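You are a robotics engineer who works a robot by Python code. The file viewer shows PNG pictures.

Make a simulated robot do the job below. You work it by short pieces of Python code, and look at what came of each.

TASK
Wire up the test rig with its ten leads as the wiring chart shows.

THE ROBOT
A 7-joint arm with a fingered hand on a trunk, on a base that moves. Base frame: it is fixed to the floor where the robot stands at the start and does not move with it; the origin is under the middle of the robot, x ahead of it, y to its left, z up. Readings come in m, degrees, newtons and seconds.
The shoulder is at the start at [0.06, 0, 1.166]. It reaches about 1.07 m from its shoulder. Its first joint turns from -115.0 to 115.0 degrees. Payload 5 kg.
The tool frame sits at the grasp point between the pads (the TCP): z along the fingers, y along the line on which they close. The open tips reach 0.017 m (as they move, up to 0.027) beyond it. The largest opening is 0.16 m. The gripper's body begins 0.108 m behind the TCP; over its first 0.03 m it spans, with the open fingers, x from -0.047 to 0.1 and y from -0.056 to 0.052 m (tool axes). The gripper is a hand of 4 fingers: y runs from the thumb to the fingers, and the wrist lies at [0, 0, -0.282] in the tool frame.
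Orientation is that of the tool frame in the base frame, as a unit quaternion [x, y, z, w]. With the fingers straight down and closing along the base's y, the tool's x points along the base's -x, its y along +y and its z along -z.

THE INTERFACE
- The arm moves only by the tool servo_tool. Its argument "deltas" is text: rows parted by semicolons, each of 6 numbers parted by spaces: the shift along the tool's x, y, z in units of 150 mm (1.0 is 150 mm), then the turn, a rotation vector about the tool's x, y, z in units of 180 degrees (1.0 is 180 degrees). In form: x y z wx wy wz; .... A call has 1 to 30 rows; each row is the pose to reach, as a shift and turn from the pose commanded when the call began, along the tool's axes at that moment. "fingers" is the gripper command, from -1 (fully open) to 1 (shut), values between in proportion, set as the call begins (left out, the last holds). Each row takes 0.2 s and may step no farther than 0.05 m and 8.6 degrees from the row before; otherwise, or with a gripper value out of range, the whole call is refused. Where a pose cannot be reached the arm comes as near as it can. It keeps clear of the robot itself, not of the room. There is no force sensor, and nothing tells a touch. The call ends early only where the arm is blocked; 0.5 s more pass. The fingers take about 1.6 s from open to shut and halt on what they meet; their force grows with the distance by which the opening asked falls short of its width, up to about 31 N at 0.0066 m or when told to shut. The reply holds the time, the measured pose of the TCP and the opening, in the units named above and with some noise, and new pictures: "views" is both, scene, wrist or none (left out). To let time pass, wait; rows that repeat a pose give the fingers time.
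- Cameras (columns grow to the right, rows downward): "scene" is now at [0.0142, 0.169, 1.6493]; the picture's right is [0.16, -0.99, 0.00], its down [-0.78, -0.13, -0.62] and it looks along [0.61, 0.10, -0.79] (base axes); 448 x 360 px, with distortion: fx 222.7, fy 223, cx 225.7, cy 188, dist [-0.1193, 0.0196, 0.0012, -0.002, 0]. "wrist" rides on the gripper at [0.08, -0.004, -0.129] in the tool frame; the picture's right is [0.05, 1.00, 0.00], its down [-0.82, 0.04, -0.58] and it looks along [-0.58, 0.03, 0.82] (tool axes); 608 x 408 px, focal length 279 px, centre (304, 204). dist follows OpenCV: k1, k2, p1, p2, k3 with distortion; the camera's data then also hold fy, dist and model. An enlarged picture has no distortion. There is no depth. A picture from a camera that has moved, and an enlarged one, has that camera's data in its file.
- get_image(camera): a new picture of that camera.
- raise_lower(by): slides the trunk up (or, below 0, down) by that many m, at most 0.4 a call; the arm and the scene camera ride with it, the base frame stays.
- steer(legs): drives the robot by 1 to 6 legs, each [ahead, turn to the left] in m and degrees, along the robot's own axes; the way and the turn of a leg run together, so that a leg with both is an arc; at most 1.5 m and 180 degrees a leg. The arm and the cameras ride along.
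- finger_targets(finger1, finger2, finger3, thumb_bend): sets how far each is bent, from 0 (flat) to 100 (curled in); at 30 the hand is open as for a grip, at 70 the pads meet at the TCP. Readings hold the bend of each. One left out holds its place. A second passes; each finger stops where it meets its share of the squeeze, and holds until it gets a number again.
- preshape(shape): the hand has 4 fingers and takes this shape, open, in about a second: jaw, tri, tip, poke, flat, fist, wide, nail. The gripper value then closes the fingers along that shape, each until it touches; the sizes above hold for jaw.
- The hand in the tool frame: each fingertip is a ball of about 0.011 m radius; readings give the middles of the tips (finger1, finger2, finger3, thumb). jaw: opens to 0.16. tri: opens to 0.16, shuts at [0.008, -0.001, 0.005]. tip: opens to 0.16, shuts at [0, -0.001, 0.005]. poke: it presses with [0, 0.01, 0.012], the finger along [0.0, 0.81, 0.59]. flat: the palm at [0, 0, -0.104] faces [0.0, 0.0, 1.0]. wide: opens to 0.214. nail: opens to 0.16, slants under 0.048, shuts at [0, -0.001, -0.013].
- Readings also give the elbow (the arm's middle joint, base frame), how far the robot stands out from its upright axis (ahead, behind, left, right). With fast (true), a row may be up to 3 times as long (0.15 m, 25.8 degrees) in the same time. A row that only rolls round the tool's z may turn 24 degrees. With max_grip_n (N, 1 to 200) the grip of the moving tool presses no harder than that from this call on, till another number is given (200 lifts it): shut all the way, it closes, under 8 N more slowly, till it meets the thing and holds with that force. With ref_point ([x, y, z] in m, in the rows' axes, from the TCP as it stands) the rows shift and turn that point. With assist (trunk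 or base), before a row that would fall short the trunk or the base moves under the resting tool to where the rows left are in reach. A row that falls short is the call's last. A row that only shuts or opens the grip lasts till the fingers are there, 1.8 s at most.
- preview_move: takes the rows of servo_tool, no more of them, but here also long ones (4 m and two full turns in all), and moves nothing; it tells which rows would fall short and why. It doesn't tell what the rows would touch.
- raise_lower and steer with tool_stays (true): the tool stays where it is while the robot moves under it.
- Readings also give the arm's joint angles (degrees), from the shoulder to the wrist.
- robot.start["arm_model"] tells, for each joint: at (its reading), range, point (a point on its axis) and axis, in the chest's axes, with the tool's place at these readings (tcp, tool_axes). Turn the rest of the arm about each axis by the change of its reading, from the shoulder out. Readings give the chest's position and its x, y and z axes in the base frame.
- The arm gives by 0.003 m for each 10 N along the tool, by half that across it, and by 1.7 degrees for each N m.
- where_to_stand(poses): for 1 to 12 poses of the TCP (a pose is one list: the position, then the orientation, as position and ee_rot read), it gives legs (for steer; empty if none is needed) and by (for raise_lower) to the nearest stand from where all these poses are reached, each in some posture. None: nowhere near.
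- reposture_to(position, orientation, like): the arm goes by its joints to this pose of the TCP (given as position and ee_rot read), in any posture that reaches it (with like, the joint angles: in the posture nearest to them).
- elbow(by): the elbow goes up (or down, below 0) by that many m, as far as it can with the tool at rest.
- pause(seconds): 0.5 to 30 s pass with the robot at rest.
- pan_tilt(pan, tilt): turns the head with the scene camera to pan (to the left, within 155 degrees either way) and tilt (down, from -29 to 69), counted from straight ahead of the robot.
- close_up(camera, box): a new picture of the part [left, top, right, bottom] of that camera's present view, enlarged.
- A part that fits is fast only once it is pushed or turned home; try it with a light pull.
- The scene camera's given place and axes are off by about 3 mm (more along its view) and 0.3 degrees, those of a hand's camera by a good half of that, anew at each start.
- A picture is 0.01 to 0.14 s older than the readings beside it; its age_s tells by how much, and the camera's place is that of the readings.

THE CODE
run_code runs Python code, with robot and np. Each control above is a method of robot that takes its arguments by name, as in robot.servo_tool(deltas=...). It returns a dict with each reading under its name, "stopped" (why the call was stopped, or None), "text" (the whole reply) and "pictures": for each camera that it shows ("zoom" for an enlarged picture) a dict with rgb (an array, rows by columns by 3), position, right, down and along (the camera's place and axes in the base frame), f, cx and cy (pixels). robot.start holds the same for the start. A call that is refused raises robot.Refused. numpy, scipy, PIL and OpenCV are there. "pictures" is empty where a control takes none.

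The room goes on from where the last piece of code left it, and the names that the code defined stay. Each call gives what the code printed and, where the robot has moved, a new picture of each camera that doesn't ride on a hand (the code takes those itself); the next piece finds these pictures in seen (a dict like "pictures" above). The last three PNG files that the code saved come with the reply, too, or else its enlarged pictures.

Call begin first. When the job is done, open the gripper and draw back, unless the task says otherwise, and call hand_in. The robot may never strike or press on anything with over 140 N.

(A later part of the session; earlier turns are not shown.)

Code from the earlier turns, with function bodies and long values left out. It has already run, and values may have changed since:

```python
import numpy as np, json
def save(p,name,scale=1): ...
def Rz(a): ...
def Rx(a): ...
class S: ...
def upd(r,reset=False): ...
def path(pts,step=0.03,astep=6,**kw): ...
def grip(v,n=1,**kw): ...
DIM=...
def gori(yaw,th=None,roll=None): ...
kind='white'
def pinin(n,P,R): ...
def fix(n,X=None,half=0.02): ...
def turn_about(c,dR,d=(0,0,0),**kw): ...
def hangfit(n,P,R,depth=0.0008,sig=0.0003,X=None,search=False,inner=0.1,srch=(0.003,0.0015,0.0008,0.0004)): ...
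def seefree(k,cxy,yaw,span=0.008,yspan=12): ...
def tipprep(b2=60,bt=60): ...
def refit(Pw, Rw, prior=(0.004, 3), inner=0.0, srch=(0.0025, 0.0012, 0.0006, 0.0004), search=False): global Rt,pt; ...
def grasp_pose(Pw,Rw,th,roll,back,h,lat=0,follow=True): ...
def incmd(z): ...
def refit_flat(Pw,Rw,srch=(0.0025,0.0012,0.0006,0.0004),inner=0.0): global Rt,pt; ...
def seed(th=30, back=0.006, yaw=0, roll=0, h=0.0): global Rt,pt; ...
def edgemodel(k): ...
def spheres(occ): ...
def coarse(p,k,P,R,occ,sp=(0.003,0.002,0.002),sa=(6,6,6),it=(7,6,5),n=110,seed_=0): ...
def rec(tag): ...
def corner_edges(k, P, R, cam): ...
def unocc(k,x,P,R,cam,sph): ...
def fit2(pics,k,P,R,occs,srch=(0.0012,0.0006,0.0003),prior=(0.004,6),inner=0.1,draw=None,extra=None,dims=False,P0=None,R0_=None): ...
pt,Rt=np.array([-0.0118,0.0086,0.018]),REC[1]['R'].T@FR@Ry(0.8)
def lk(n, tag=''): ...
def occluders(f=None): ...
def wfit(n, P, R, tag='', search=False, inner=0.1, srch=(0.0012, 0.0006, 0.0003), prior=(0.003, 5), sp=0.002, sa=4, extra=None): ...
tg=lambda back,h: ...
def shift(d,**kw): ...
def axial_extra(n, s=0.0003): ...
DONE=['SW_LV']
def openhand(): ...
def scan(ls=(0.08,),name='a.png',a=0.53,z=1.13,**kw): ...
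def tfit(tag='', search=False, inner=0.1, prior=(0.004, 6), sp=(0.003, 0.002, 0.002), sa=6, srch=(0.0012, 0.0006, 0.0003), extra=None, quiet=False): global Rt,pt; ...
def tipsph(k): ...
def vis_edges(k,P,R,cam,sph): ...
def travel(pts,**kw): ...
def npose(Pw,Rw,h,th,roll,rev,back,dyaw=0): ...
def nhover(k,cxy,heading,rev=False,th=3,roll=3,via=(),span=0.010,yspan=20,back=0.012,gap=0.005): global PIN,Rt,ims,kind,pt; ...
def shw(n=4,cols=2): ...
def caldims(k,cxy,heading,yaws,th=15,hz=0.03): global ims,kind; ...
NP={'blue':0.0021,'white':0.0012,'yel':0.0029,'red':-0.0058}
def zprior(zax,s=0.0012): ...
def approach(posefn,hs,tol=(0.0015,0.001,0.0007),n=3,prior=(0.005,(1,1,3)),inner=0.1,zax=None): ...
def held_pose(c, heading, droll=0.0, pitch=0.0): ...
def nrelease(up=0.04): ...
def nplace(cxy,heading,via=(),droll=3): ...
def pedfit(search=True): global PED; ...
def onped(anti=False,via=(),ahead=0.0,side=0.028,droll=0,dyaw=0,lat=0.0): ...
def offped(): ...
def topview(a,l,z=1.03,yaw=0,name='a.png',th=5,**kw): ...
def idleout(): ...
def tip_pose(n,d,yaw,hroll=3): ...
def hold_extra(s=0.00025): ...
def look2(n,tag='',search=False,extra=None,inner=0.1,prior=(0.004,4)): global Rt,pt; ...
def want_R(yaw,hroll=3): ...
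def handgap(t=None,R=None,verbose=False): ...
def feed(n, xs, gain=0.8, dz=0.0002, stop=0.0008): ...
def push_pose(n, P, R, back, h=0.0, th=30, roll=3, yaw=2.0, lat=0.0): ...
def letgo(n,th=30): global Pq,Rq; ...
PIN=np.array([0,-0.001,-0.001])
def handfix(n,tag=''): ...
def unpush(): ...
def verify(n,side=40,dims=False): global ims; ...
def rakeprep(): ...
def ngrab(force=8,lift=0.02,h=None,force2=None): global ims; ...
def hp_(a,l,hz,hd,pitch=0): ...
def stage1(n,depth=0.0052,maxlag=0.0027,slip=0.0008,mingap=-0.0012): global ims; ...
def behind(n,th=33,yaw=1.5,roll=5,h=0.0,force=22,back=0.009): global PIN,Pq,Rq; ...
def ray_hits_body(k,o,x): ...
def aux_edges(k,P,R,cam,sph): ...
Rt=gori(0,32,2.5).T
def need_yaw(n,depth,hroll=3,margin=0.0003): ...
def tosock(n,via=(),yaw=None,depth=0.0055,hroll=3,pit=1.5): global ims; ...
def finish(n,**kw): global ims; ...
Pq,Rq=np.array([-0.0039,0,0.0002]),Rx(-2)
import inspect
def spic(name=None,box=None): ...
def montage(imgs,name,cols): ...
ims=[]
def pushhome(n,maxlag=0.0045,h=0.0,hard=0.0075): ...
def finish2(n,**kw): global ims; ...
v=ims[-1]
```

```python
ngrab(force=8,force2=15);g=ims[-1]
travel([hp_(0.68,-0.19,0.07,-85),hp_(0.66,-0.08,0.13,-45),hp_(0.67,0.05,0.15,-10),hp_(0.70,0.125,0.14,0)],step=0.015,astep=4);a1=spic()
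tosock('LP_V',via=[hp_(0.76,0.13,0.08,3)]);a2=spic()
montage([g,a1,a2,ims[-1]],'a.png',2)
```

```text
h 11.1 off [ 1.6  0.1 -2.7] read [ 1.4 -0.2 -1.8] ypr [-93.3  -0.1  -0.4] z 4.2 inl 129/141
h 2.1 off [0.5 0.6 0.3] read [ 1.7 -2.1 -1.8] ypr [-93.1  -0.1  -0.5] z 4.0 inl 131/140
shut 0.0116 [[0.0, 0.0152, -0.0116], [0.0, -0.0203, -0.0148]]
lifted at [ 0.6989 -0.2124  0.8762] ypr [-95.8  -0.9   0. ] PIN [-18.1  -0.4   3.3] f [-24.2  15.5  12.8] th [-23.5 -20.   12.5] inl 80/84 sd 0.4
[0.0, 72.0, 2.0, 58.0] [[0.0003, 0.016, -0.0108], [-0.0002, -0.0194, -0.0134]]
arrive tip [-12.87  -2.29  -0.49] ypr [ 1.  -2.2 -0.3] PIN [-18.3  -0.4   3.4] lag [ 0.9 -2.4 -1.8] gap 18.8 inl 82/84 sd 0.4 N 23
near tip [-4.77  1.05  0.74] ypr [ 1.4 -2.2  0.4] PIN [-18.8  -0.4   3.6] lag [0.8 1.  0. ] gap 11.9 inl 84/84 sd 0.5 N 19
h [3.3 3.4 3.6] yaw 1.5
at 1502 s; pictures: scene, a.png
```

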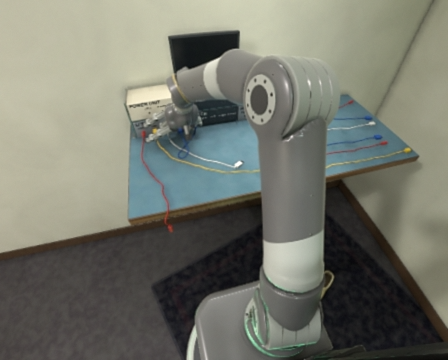

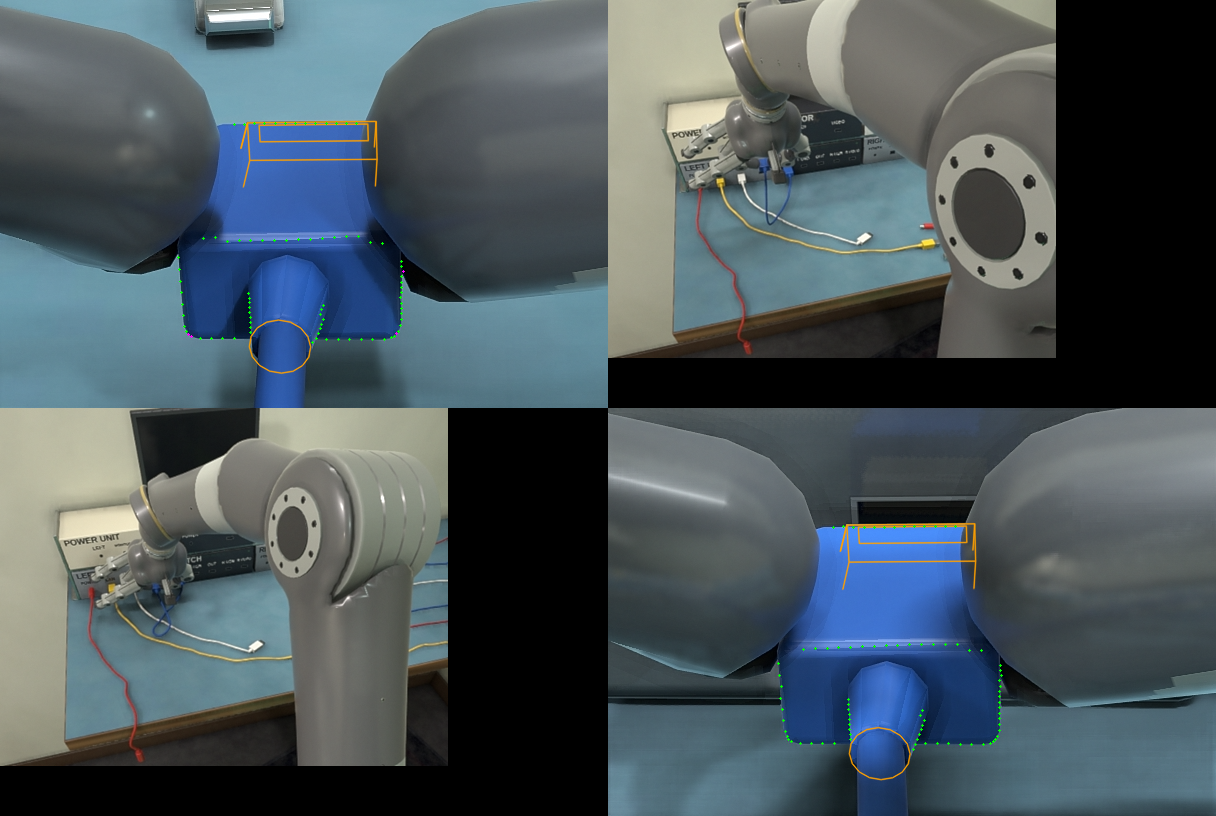

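```python
def finish(n,**kw):
    global ims
    ims=[];letgo(n)
    if Pq[0]+DIM[kind]['T']<0.0015 or abs(Pq[2])>0.004 or S.info['inl']<0.6*S.info['n']: print('not in?');shw();return False
    return finish2(n,**kw)
if stage1('LP_V'): finish('LP_V')
else: shw()
```

```text
line tip [-3.39 -0.46  0.32] ypr [ 1.6 -1.4  0. ] PIN [-18.5  -0.4   3.5] lag [-0.1 -0.5 -0.1] gap 9.9 inl 83/84 sd 0.3 N 18
in0 tip [-1.47 -0.89 -0.86] ypr [ 1.5 -1.3 -0.1] PIN [-18.5  -0.4   3.5] lag [ 0.1 -0.7 -1.1] gap 7.9 inl 78/84 sd 0.4 N 16
in1 tip [-0.36  0.15 -0.06] ypr [ 1.7 -1.3  0.1] PIN [-18.6  -0.4   3.5] lag [-0.6 -0.4 -1. ] gap 6.8 inl 79/84 sd 0.4 N 17
in2 tip [0.53 0.01 0.05] ypr [ 1.7 -1.6  0.1] PIN [-18.5  -0.4   3.5] lag [-0.9 -0.5 -1.2] gap 6.0 inl 79/84 sd 0.4 N 16
in3 tip [1.4  0.51 0.36] ypr [ 1.6 -0.9 -0.2] PIN [-18.5  -0.5   3.6] lag [-1.2  0.1 -0.6] gap 4.9 inl 78/84 sd 0.4 N 17
in4 tip [2.5  0.9  0.15] ypr [ 1.6 -0.1 -0.1] PIN [-18.2  -0.5   3.5] lag [-1.1  0.5 -0.5] gap 3.5 inl 79/85 sd 0.4 N 17
in5 tip [2.05 0.41 0.32] ypr [1.7 0.3 1.2] PIN [-16.3  -0.4   3.8] lag [-0.8 -0.   0.2] gap 2.0 inl 84/91 sd 0.4 N 17
slides
stage 1 False
at 1509 s; pictures: scene, a.png
```

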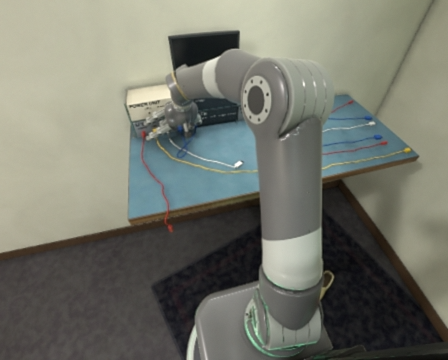

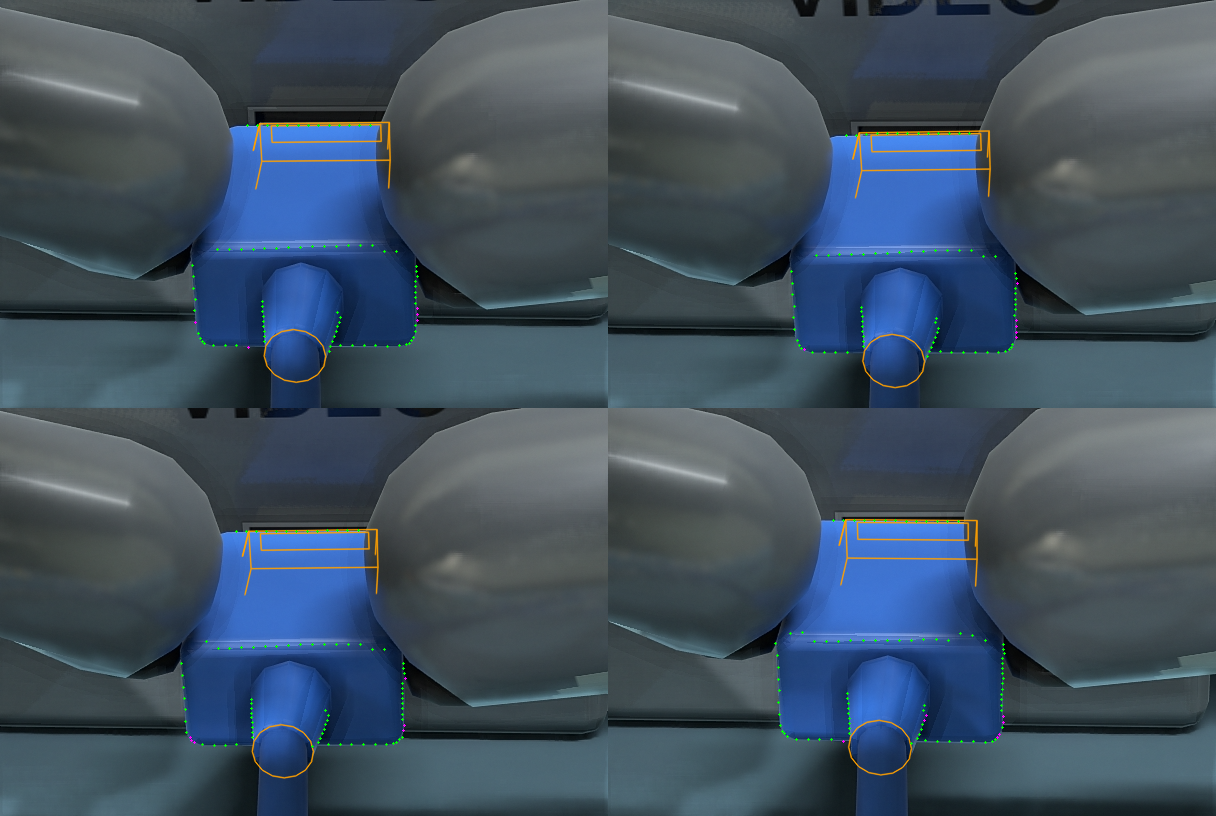

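```python
ims=[];tip,ang=look2('LP_V','again',search=True,extra=hold_extra(0.0004))
grip(1.0,2,max_grip_n=21);print(S.last['bend'])
tip,ang=look2('LP_V','harder',search=True,extra=hold_extra(0.0004))
for k in range(2):
    shift([0.0012,-0.5*tip[1],0]);tip,ang=look2('LP_V','more',extra=hold_extra(0.0004))
    if tip[0]>0.0035 or S.gap<-0.001: break
shw()
```

```text
again tip [2.02 0.37 0.35] ypr [1.7 0.3 1.2] PIN [-16.3  -0.4   3.8] lag [-0.8 -0.   0.1] gap 2.0 inl 85/90 sd 0.4 N 17
[11.0, 72.0, 10.0, 58.0]
harder tip [1.44 0.6  0.41] ypr [ 2.7 -0.1  1.6] PIN [-15.4  -0.2   4.1] lag [-0.5  0.   0.4] gap -4.2 inl 74/83 sd 0.4 N 16
more tip [1.01 0.68 0.61] ypr [2.8 0.2 1.1] PIN [-15.3  -0.2   4. ] lag [-2.   0.6  0.6] gap -4.3 inl 74/84 sd 0.4 N 15
at 1512 s; pictures: scene, a.png
```

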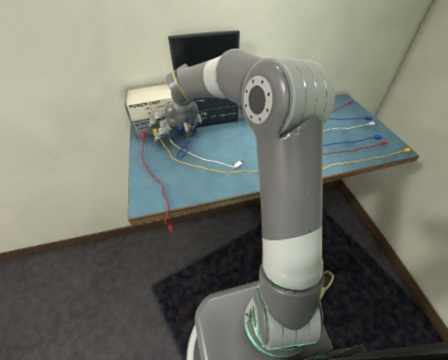

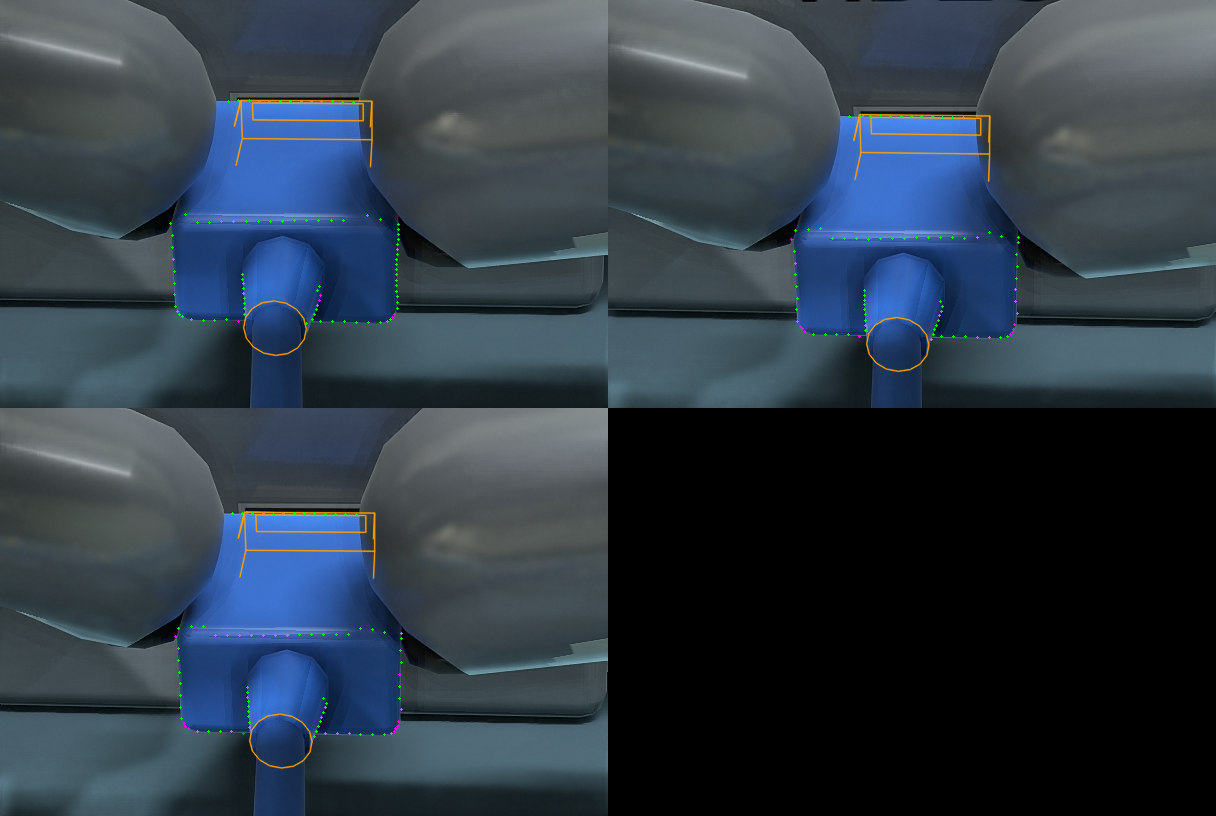

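```python
ims=[];shift([-0.002,0,0]);idleout();print(S.last['bend'])
tip,ang=look2('LP_V','idle out',search=True)
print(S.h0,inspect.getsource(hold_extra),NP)
shw(1,1)
```

```text
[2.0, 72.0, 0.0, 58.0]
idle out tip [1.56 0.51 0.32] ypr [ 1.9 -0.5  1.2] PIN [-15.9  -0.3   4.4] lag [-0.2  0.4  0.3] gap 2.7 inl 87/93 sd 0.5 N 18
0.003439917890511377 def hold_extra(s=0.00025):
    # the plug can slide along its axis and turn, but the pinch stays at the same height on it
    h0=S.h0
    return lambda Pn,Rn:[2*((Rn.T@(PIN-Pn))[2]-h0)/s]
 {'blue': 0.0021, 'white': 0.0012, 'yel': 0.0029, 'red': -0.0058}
at 1514 s; pictures: scene, a.png
```

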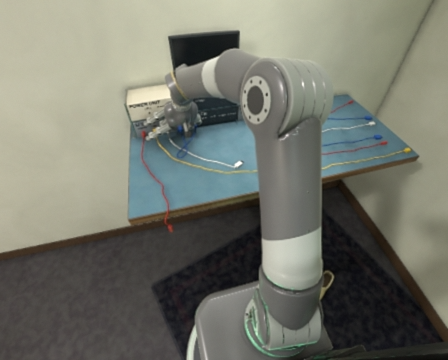

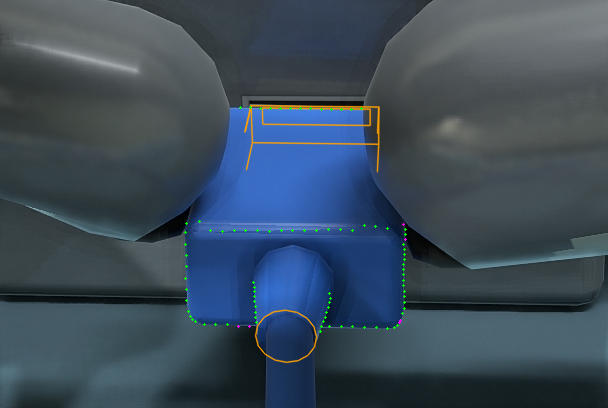

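```python
S.h0=0.0043
X=S.p+S.R@(pt+Rt@[DIM[kind]['T'],0,0]);turn_about(X,Rz(0.8),(0.001,0,0),step=0.002)
tip,ang=look2('LP_V','turned',extra=hold_extra(0.0004));x0=S.pin[0]
for k in range(4):
    shift([0.0012,0,0]);tip,ang=look2('LP_V','more',extra=hold_extra(0.0004))
    if tip[0]>0.004 or S.gap<-0.001 or S.pin[0]-x0>0.0012: break
shw()
```

```text
turned tip [1.73 0.15 0.18] ypr [ 2.4 -1.1  1.2] PIN [-16.   -0.3   4.5] lag [-1.2  0.2  0. ] gap 5.0 inl 82/92 sd 0.4 N 17
more tip [ 1.83 -0.15  0.35] ypr [ 2.6 -2.5  1. ] PIN [-15.5  -0.7   4.2] lag [-1.9 -0.5 -0.7] gap 4.1 inl 83/91 sd 0.4 N 17
more tip [ 1.97 -0.03  0.34] ypr [ 2.5 -2.4  1. ] PIN [-15.5  -0.7   4.2] lag [-2.9 -0.4 -0.7] gap 3.9 inl 85/91 sd 0.4 N 17
more tip [2.63 0.18 0.28] ypr [ 2.5 -2.5  0.7] PIN [-15.8  -0.8   4.3] lag [-3.8 -0.3 -0.7] gap 3.3 inl 86/91 sd 0.4 N 17
more tip [3.14 0.14 0.35] ypr [ 2.7 -2.5  0.8] PIN [-15.6  -0.9   4.1] lag [-4.2 -0.5 -0.8] gap 2.5 inl 84/91 sd 0.4 N 17
at 1518 s; pictures: scene, a.png
```

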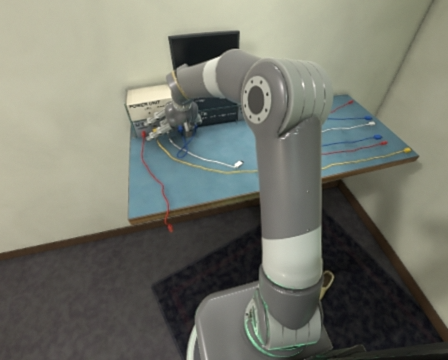

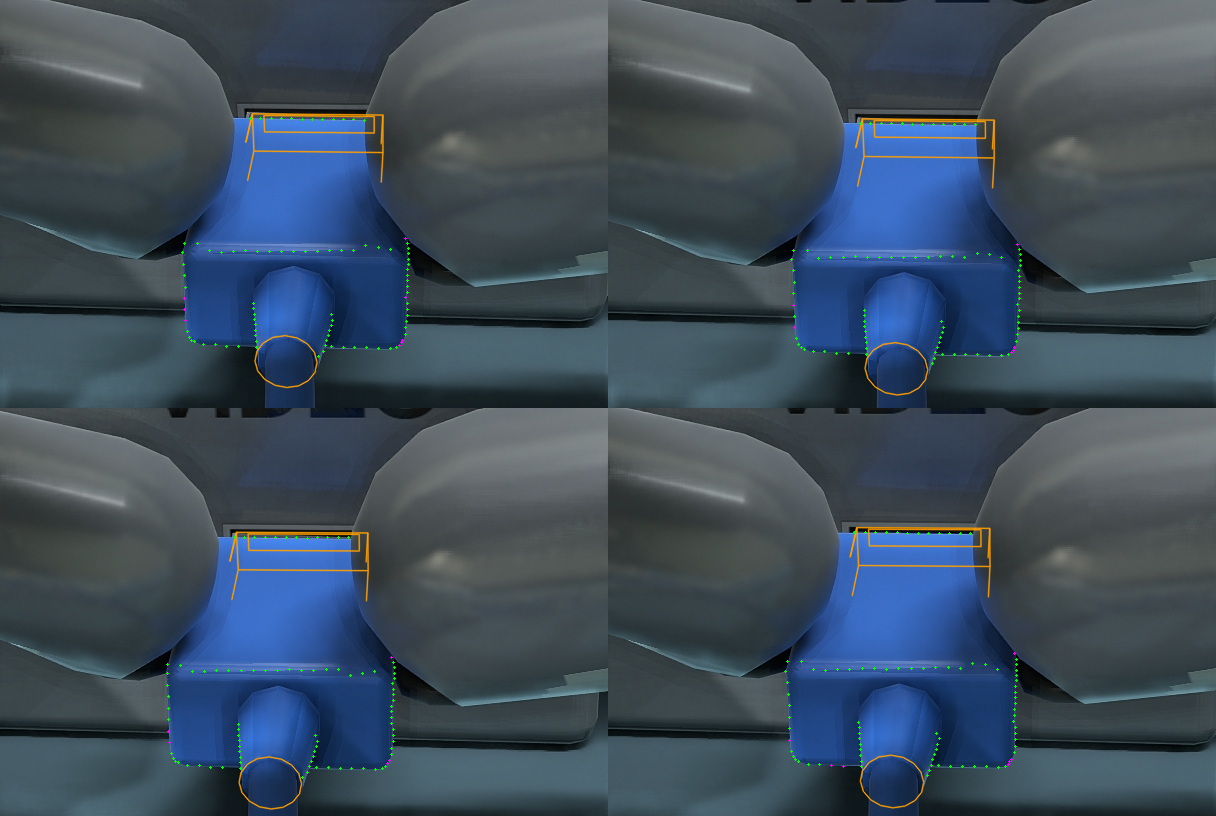

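```python
shift([0.0012,0,0]);tip,ang=look2('LP_V','more',extra=hold_extra(0.0004))
finish('LP_V')
```

```text
more tip [3.93 0.16 0.45] ypr [ 2.8 -1.5  0.8] PIN [-12.6  -0.7   4.2] lag [-1.6 -0.2 -0. ] gap -1.0 inl 81/86 sd 0.4 N 18
let go tip [4.51 0.33 0.26] ypr [ 2.5 -3.3  0.1] PIN [-13.1  -0.8   5.2] lag [-0.3  0.2  0.1] f3 -2.4 inl 128/134 sd 0.2 N 17
behind tip [4.34 0.4  0.32] ypr [ 2.5 -3.1  0.2] PIN [-37.6   0.1  11.7] lag [-0.9 -0.4 -0.8] f3 27.6 inl 104/115 sd 0.3 N 24
placed PIN [-38.6  -2.2  -2.5] lag [ 1.4 -0.6 -0.4] gap 13.4 [[-0.0002, 0.0175, 0.0065], [0.0, -0.0204, 0.0041]]
start PIN [-39.4  -1.6  -2.2] lag [ 0.6 -0.  -0.2] gap 16.7 [[-0.0001, 0.0098, 0.0052], [-0.0001, -0.0139, 0.0031]]
p0 PIN [-39.2  -0.7  -1.5] lag [-1.2  0.1 -0.6] gap 16.2 [[-0.0001, 0.0098, 0.0052], [-0.0001, -0.0139, 0.0031]]
p1 PIN [-38.8   0.1  -0.9] lag [-2.9  0.5 -0.7] gap 16.0 [[-0.0001, 0.0098, 0.0052], [-0.0001, -0.0139, 0.0031]]
p2 PIN [-38.4   0.3  -0.5] lag [-4.4  0.8 -0.8] gap 15.4 [[-0.0001, 0.0098, 0.0052], [-0.0001, -0.0139, 0.0031]]
p3 PIN [-34.5   0.3  -0.4] lag [-2.6  0.9 -0.9] gap 11.6 [[-0.0001, 0.0098, 0.0052], [-0.0001, -0.0139, 0.0031]]
p4 PIN [-34.4   0.5  -0.1] lag [-4.4  1.2 -0.8] gap 11.3 [[-0.0001, 0.0098, 0.0052], [-0.0001, -0.0139, 0.0031]]
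bottomed
locate n 31 rms 0.79 [-0.61 -1.46 -1.18] [ 0.15 -0.08  0.  ]
LP_V shoulder [0.2  0.16 0.15] [0.  0.6 0.1] {'n': 111, 'inl': 109, 'rms': 0.044, 'sd': 0.36}
DONE 5
at 1543 s; pictures: scene, a.png
```

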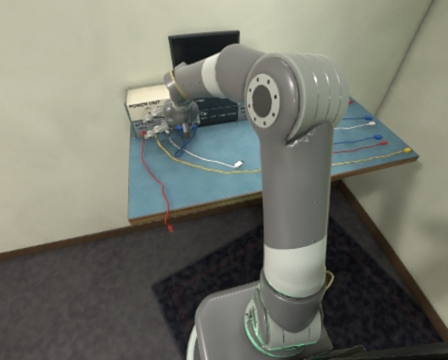

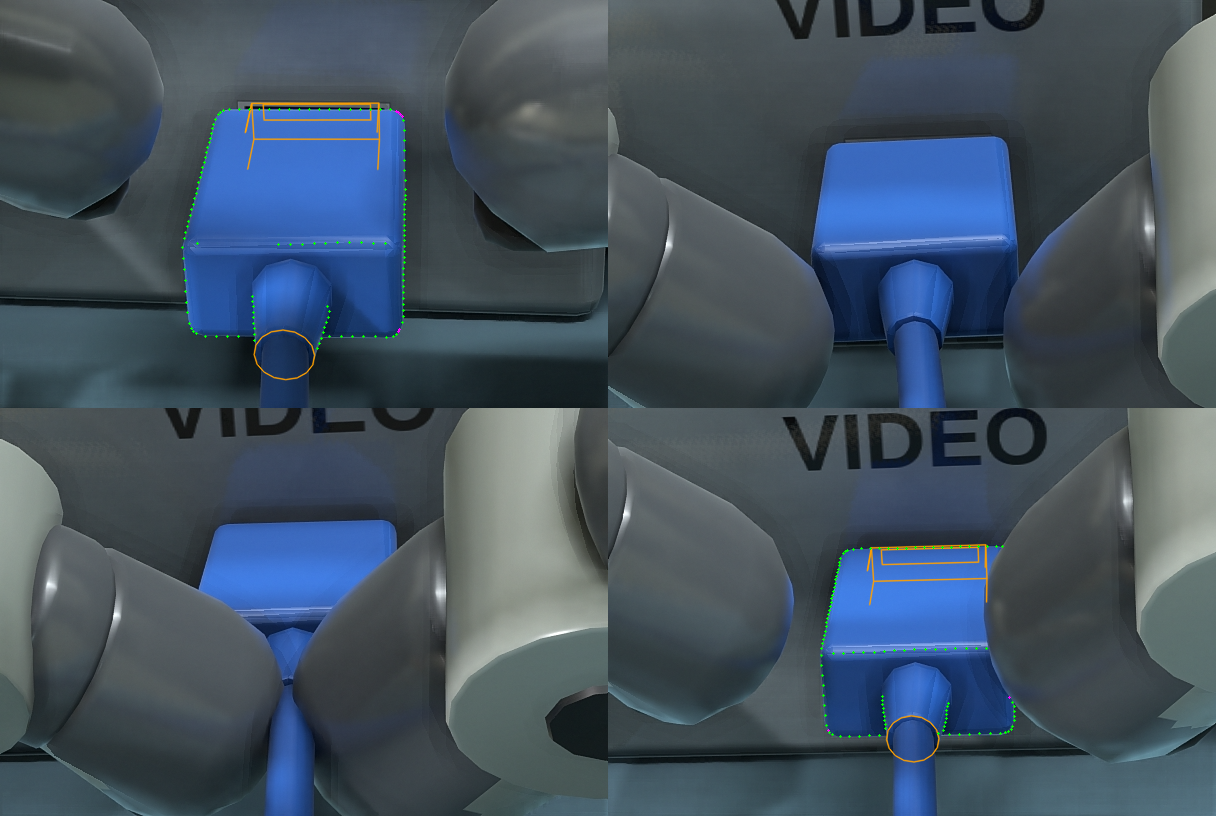

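```python
path([(S.p+[-0.02,0,0.05],S.R),(S.p+[-0.07,0,0.09],S.R)])
o=topview(0.58,0.04,1.06,arange=(0.48,0.9),lrange=(0.32,-0.28),res=0.0005,name='b.png')
```

```text
at 1548 s; pictures: scene, b.png
```

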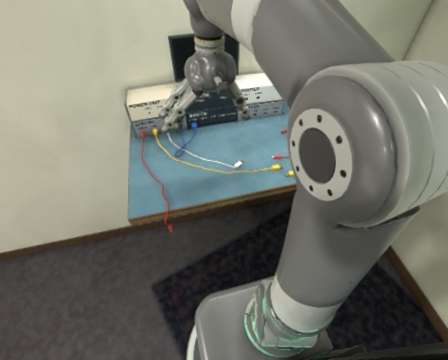

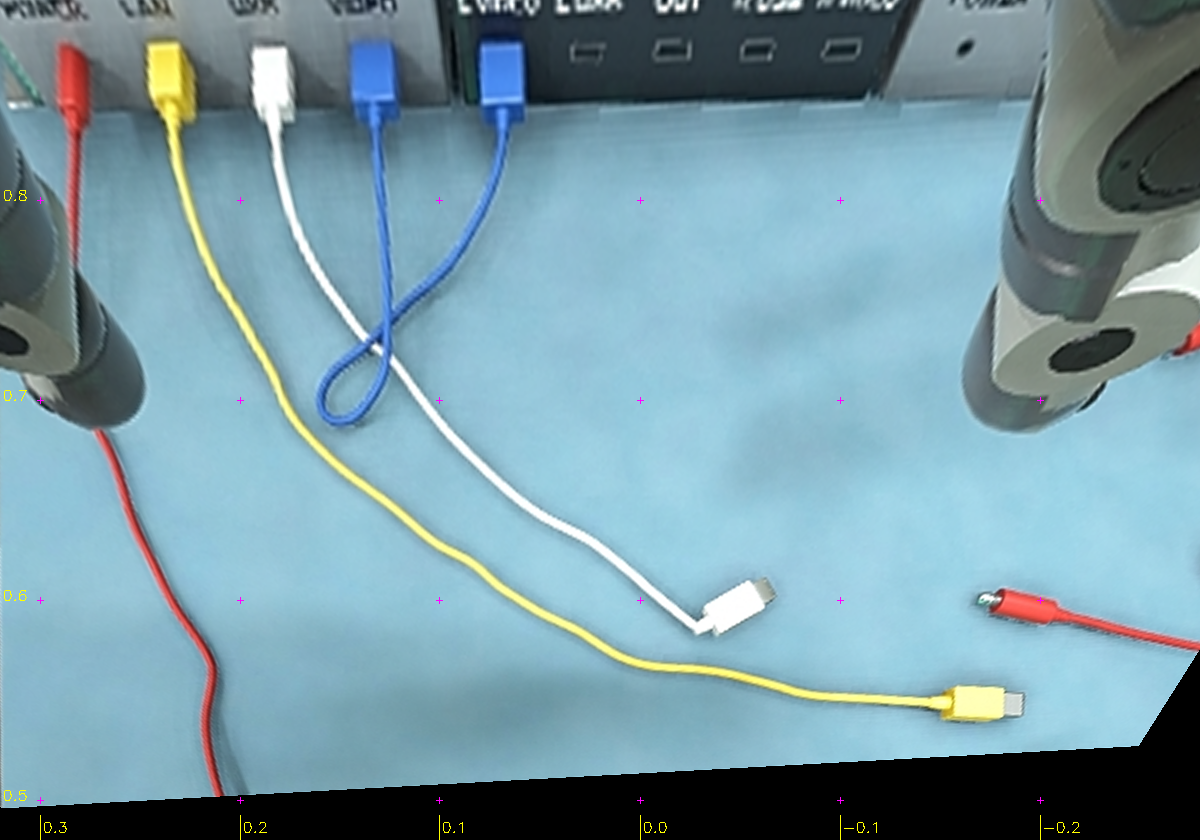

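```python
nhover('white',(0.597,-0.047),-60,th=32,roll=4.5,back=0.0075)
ngrab(force=8,force2=20)
shw()
```

```text
seen at [ 0.5953 -0.0439  0.8558] ypr [-60.4   1.3   0.1] PIN [-11.9   1.1  36.8] f [-18.1  21.6  47. ] th [-18.4 -21.8  45.7] inl 121/131 sd 0.3
h 10.2 off [-1.8 -0.2  0.8] read [0.3 0.5 1.5] ypr [-60.8   1.1   0.3] z 5.3 inl 112/120
h 1.2 off [ 0.1 -0.2 -0. ] read [ 0.1 -0.7 -0.1] ypr [-60.7   1.    0.3] z 3.8 inl 109/118
shut 0.0083 [[-0.0001, 0.0134, -0.0116], [-0.0005, -0.0177, -0.0139]]
lifted at [ 0.5972 -0.0394  0.8776] ypr [-59.1   3.7   2.3] PIN [-13.3  -3.7  -1.1] f [-19.4  10.7   7.9] th [-21.4 -21.2   8.6] inl 40/50 sd 1.5
[1.0, 73.0, 1.0, 59.0] [[0.0002, 0.0139, -0.0116], [0.0001, -0.018, -0.014]]
at 1561 s; pictures: scene, a.png
```

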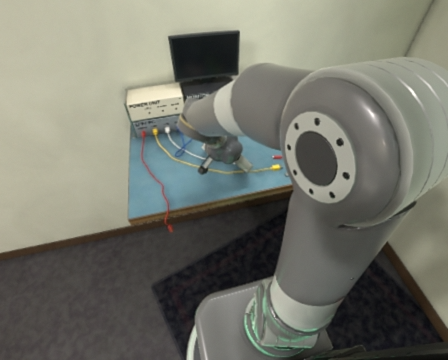

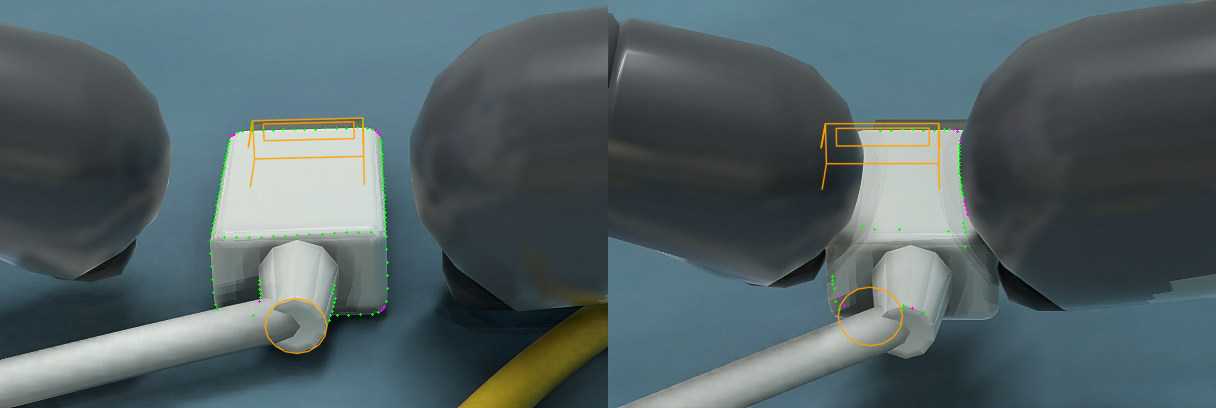

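```python
def nominal(pin=(-0.019,0.0004,0.0022),dr=2.0):
    global pt,Rt
    Rt=gori(180 if S.np['rev'] else 0,S.np['th'],S.np['roll']).T@Rx(dr);pt=PIN-Rt@np.array(pin)
ims=[];nominal();tfit('nominal',srch=(0.002,0.0012,0.0006,0.0003));tfit('again');shw()
```

```text
nominal at [ 0.5971 -0.0467  0.8741] ypr [-62.4  -0.4   1.3] PIN [-19.5  -0.2   2.3] f [-25.6  13.8  12. ] th [-25.9 -18.2  12.3] inl 57/62 sd 0.6
again at [ 0.5973 -0.0469  0.874 ] ypr [-62.3  -0.6   1.3] PIN [-19.9  -0.2   2.5] f [-25.9  13.8  12.2] th [-26.2 -18.2  12.5] inl 58/61 sd 0.6
at 1561 s; pictures: a.png
```

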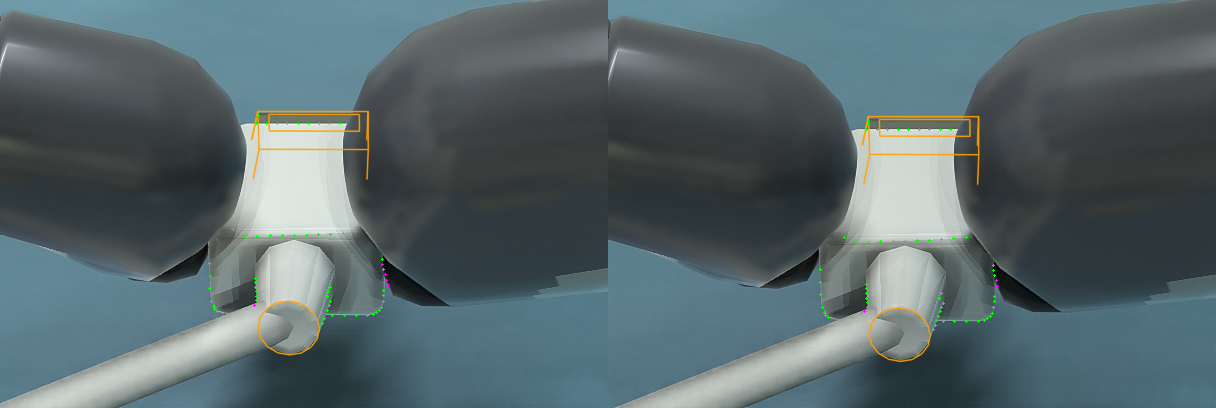

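```python
_coarse=coarse
def coarse(p,kind,P,R,*a,**k):
    if getattr(S,'nosearch',False): return P,R
    return _coarse(p,kind,P,R,*a,**k)
S.nosearch=True
travel([hp_(0.63,-0.04,0.04,-45),hp_(0.70,-0.01,0.05,-20),hp_(0.76,0.02,0.05,0)],step=0.012,astep=3);a1=spic()
tosock('SW_LU');a2=spic()
montage([a1,a2]+ims[-2:],'a.png',2)
```

```text
arrive tip [-16.12  -0.26  -0.97] ypr [ 0.8 -1.  -0.8] PIN [-19.1  -0.2   2. ] lag [-1.3 -0.2 -2.1] gap 21.5 inl 59/67 sd 0.6 N 25
near tip [-6.67  1.53  2.04] ypr [ 1.3 -1.2  0.6] PIN [-17.9  -0.1   1.5] lag [0.5 1.6 0.8] gap 12.2 inl 59/67 sd 0.6 N 18
h [2.5 2.  1.5] yaw 1.0
at 1569 s; pictures: scene, a.png
```

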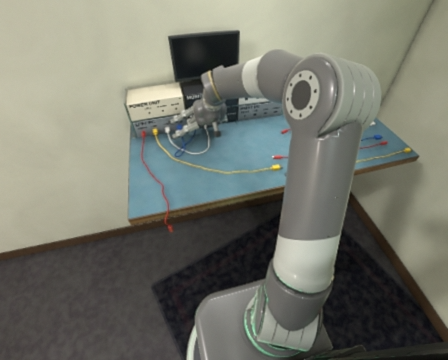

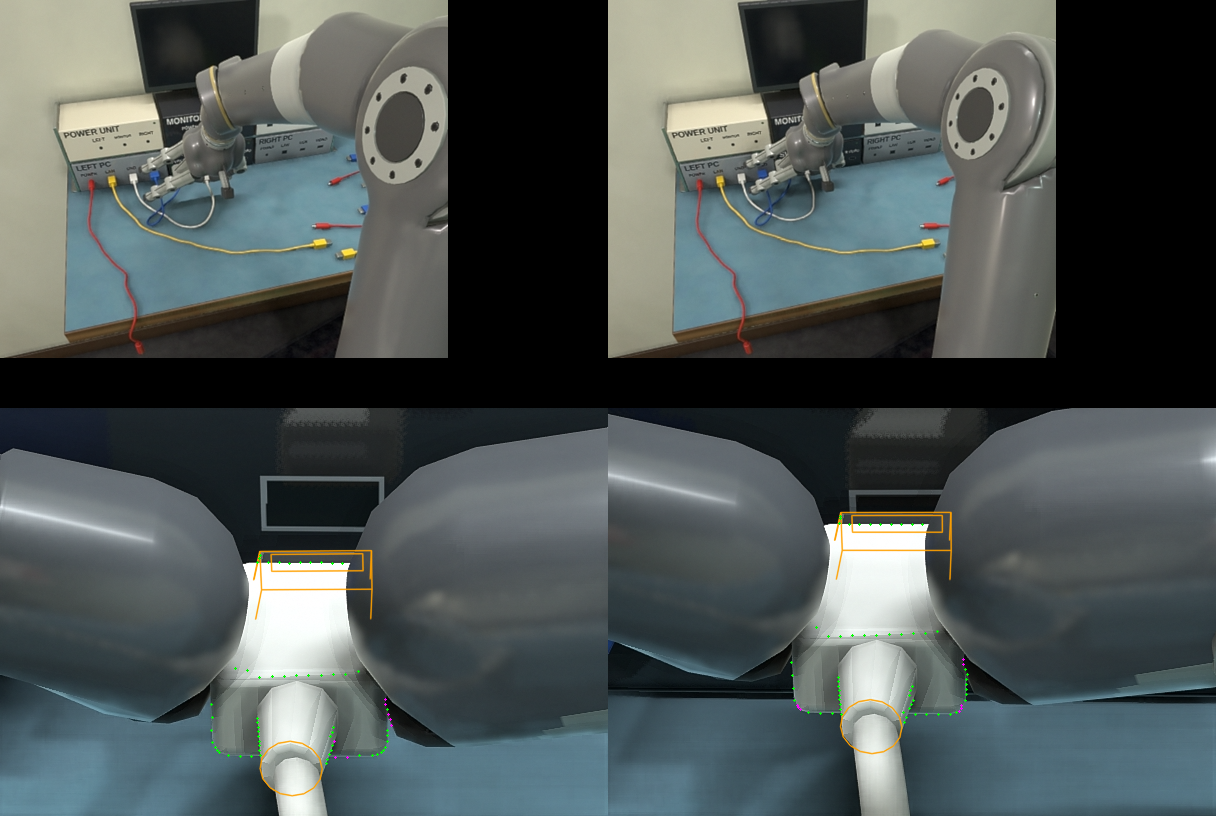

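```python
if stage1('SW_LU',depth=0.0042,maxlag=0.004,slip=0.0015): finish('SW_LU')
else: shw()
```

```text
line tip [-1.53 -1.05  0.91] ypr [ 0.8 -2.2 -0.3] PIN [-18.7  -0.1   1.9] lag [ 0.7 -1.1  0.8] gap 7.2 inl 60/67 sd 0.4 N 19
line tip [-1.94  0.31  0.15] ypr [ 0.8 -1.4  0.1] PIN [-18.7  -0.1   1.9] lag [ 1.1  0.3 -0.1] gap 7.1 inl 60/67 sd 0.4 N 19
in0 tip [-0.35  0.1   0.63] ypr [ 0.9 -4.1  0.2] PIN [-18.7  -0.2   1.7] lag [-0.3 -0.1 -1.1] gap 5.5 inl 64/69 sd 0.5 N 20
in1 tip [ 0.36 -0.05  0.63] ypr [ 1.  -3.2  0.6] PIN [-18.7  -0.2   1.8] lag [-0.8 -0.2 -0.2] gap 4.9 inl 62/68 sd 0.5 N 19
in2 tip [1.48 0.29 0.57] ypr [ 0.5 -3.8 -0. ] PIN [-18.8  -0.2   1.8] lag [-0.9  0.3 -0.3] gap 3.7 inl 65/70 sd 0.5 N 19
in3 tip [1.93 0.43 0.71] ypr [ 0.5 -5.6  0.1] PIN [-17.7  -0.2   1.7] lag [-0.6  0.4 -1. ] gap 2.1 inl 66/70 sd 0.5 N 18
in4 tip [1.57 0.42 0.84] ypr [ 0.2 -4.  -0.1] PIN [-16.1  -0.1   1.9] lag [-0.7  0.6  0.2] gap 0.8 inl 63/70 sd 0.4 N 20
slides
stage 1 False
at 1577 s; pictures: scene, a.png
```

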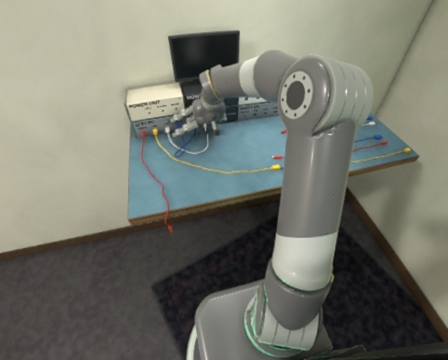

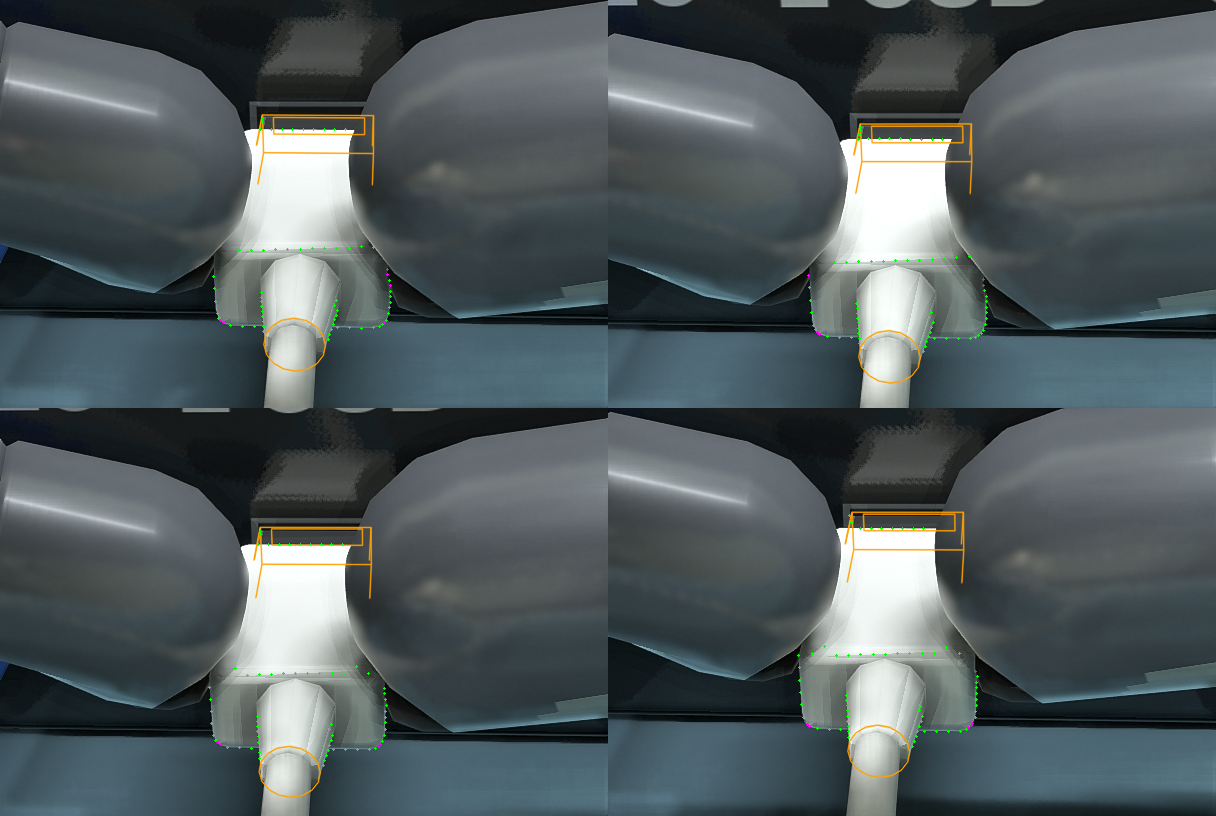

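```python
def resqueeze(n,force=24,dy=3.0):
    X=S.p+S.R@(pt+Rt@[DIM[kind]['T'],0,0]);turn_about(X,Rz(dy),(0,0,0),step=0.002,astep=1.5)
    grip(1.0,3,max_grip_n=force);print(S.last['bend']);idleout()
    return look2(n,'squeezed',extra=hold_extra(0.0005))
def feed(n,depth=0.0038,slip=0.0018,N=6,maxlag=0.005):
    x0=S.pin[0]
    for k in range(N):
        shift([0.0012,0,0]);tip,ang=look2(n,'more',extra=hold_extra(0.0004))
        if tip[0]>depth or S.gap<-0.001 or S.pin[0]-x0>slip or S.lag[0]<-maxlag: break
    return tip
ims=[];resqueeze('SW_LU');tip=feed('SW_LU');shw()
```

```text
[15.0, 73.0, 16.0, 59.0]
squeezed tip [1.36 0.49 0.87] ypr [ 3.1 -4.6  0.1] PIN [-15.4   0.2   2.1] lag [-0.3  1.1  0.2] gap 7.9 inl 67/77 sd 0.5 N 22
more tip [1.39 0.48 0.88] ypr [ 3.1 -5.   0.1] PIN [-15.4   0.2   2.1] lag [-1.5  1.2 -0. ] gap 7.8 inl 67/74 sd 0.4 N 22
more tip [1.58 0.5  0.83] ypr [ 3.2 -5.3 -0.1] PIN [-15.5   0.1   2.1] lag [-2.6  1.1 -0.2] gap 7.7 inl 66/74 sd 0.4 N 22
more tip [2.08 0.46 0.94] ypr [ 3.3 -4.8 -0. ] PIN [-15.4   0.1   2.1] lag [-3.1  1.   0.1] gap 7.1 inl 66/74 sd 0.4 N 22
more tip [2.61 0.5  0.95] ypr [ 3.4 -4.4  0.1] PIN [-15.2   0.1   2. ] lag [-3.7  1.   0.2] gap 6.4 inl 66/74 sd 0.4 N 22
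more tip [3.52 0.44 0.94] ypr [ 4.  -3.9  0.1] PIN [-13.4  -0.1   2. ] lag [-2.1  0.6  0.6] gap 4.0 inl 64/70 sd 0.5 N 22
at 1586 s; pictures: scene, a.png
```

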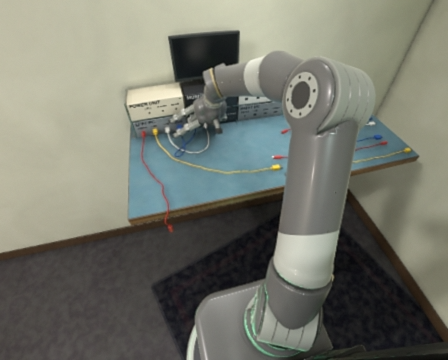

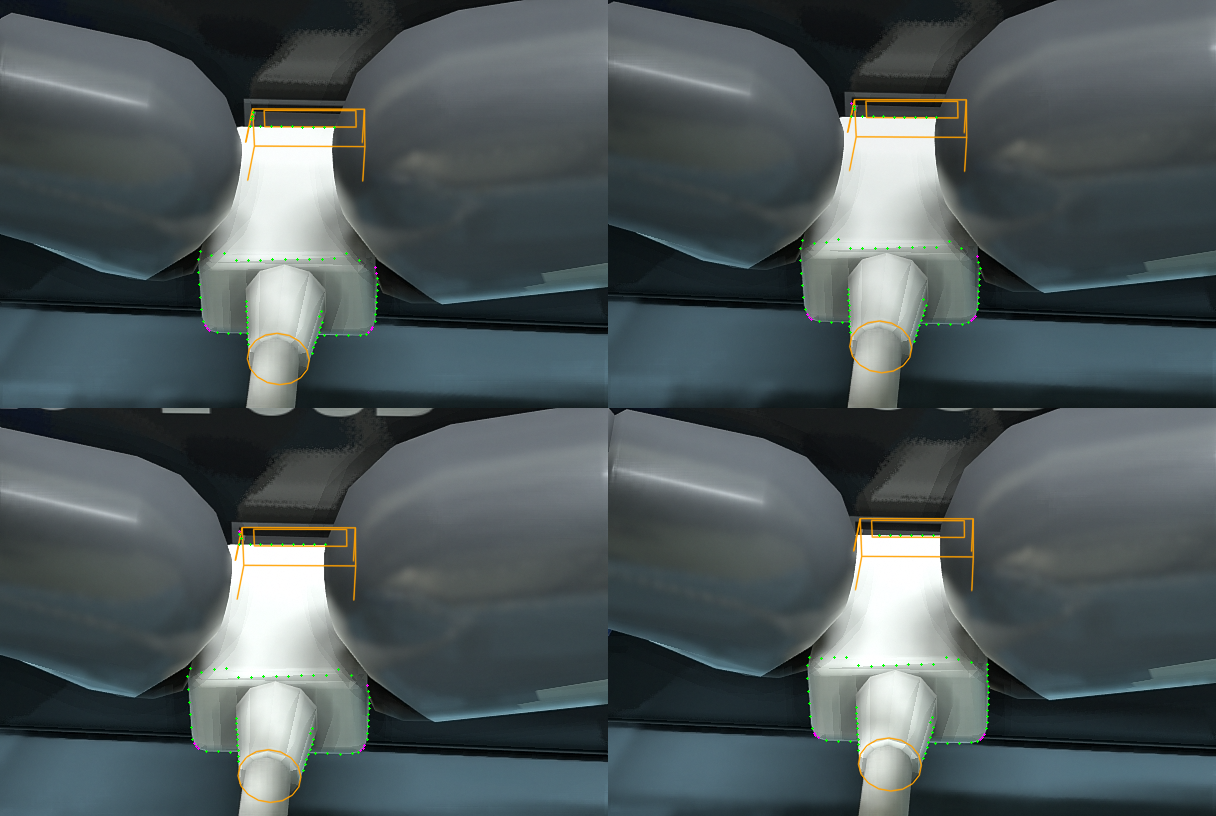

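```python
S.nosearch=False
finish('SW_LU')
```

```text
let go tip [4.54 0.26 0.55] ypr [ 3.6 -4.1 -0.8] PIN [-14.3  -0.    2.4] lag [-0.2  0.1  0. ] f3 1.0 inl 115/118 sd 0.3 N 21
behind tip [4.28 0.33 0.64] ypr [ 3.5 -3.9 -0.3] PIN [-37.4   0.1  13.4] lag [-1.9 -0.4  0.7] f3 28.6 inl 119/124 sd 0.3 N 29
placed PIN [-40.1  -0.6  -3.5] lag [ 0.   1.8 -1.1] gap 17.7 [[0.0005, 0.0178, 0.0059], [-0.0004, -0.0209, 0.0035]]
start PIN [-40.2  -3.4  -3.7] lag [-0.1  0.7 -2.4] gap 17.4 [[0.0008, 0.0109, 0.0056], [0.0001, -0.0116, 0.0041]]
p0 PIN [-39.6  -1.2  -2.2] lag [-1.4  1.9 -2.1] gap 16.8 [[0.0008, 0.0109, 0.0056], [0.0001, -0.0116, 0.0041]]
p1 PIN [-39.   -1.   -0.4] lag [-2.8  1.5 -1.3] gap 16.2 [[0.0008, 0.0109, 0.0056], [0.0001, -0.0116, 0.0041]]
p2 PIN [-37.   -0.7  -0.5] lag [-2.8  1.3 -1.6] gap 14.3 [[0.0008, 0.0109, 0.0056], [0.0001, -0.0116, 0.0041]]
p3 PIN [-34.8   0.1  -0.4] lag [-2.7  1.8 -1.8] gap 12.2 [[0.0008, 0.0109, 0.0056], [0.0001, -0.0116, 0.0041]]
p4 PIN [-34.1  -0.6   0. ] lag [-4.   1.1 -1.5] gap 11.3 [[0.0008, 0.0109, 0.0056], [0.0001, -0.0116, 0.0041]]
p5 PIN [-33.7  -0.5  -0.3] lag [-5.5  0.9 -1.9] gap 10.7 [[0.0008, 0.0109, 0.0056], [0.0001, -0.0116, 0.0041]]
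bottomed
locate n 32 rms 0.91 [ 0.21 -0.69 -0.36] [ 0.23  0.   -0.01]
SW_LU shoulder [-0.47  0.21  0.45] [-0.1  0.3 -1.6] {'n': 114, 'inl': 109, 'rms': 0.053, 'sd': 0.34}
DONE 6
at 1612 s; pictures: scene, a.png
```

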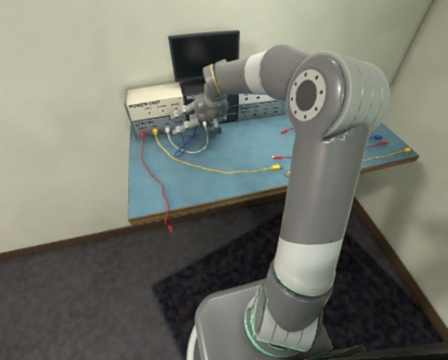

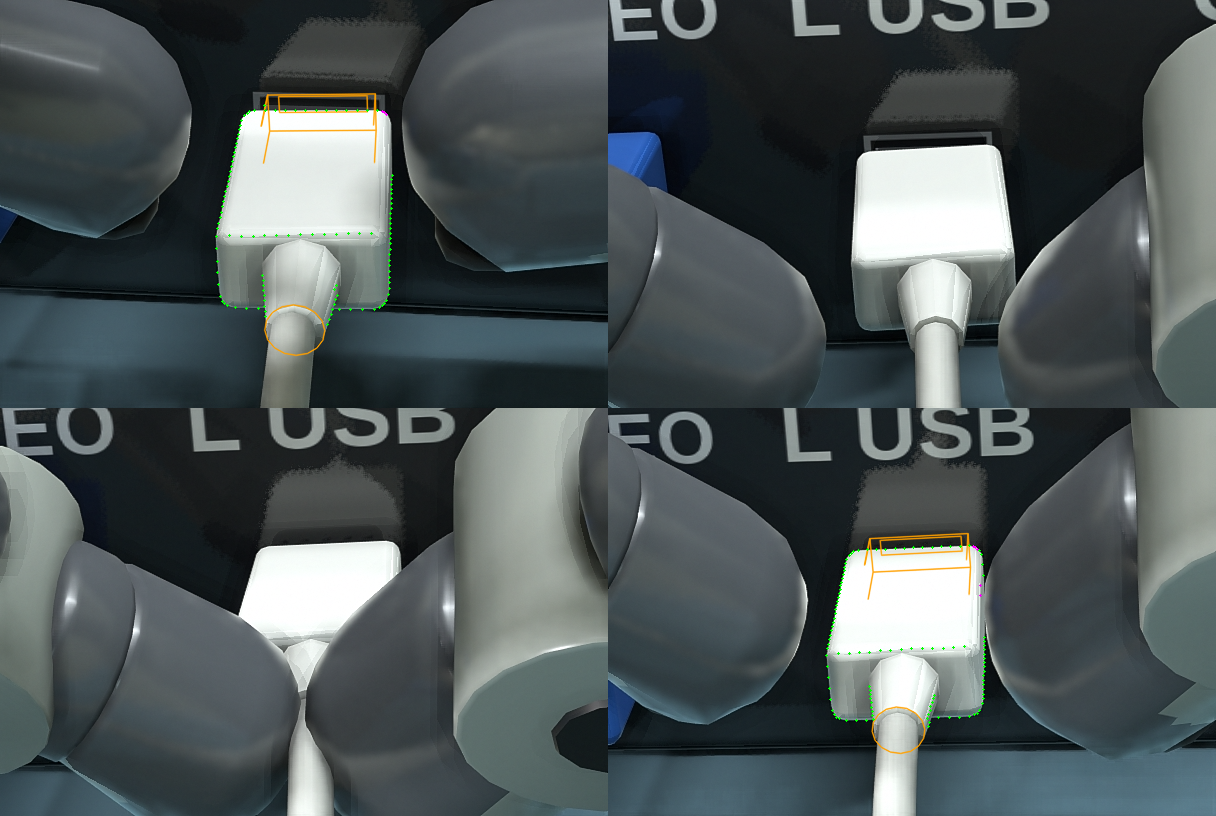

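```python
path([(S.p+[-0.02,0,0.05],S.R),(S.p+[-0.07,0,0.09],S.R)])
upd(robot.preshape(shape='nail'))
o=scan((-0.05,-0.25,-0.45),arange=(0.44,0.98),lrange=(0.2,-0.82),res=0.00075)
```

```text
locate: too few 1
at 1622 s; pictures: scene, a.png
```

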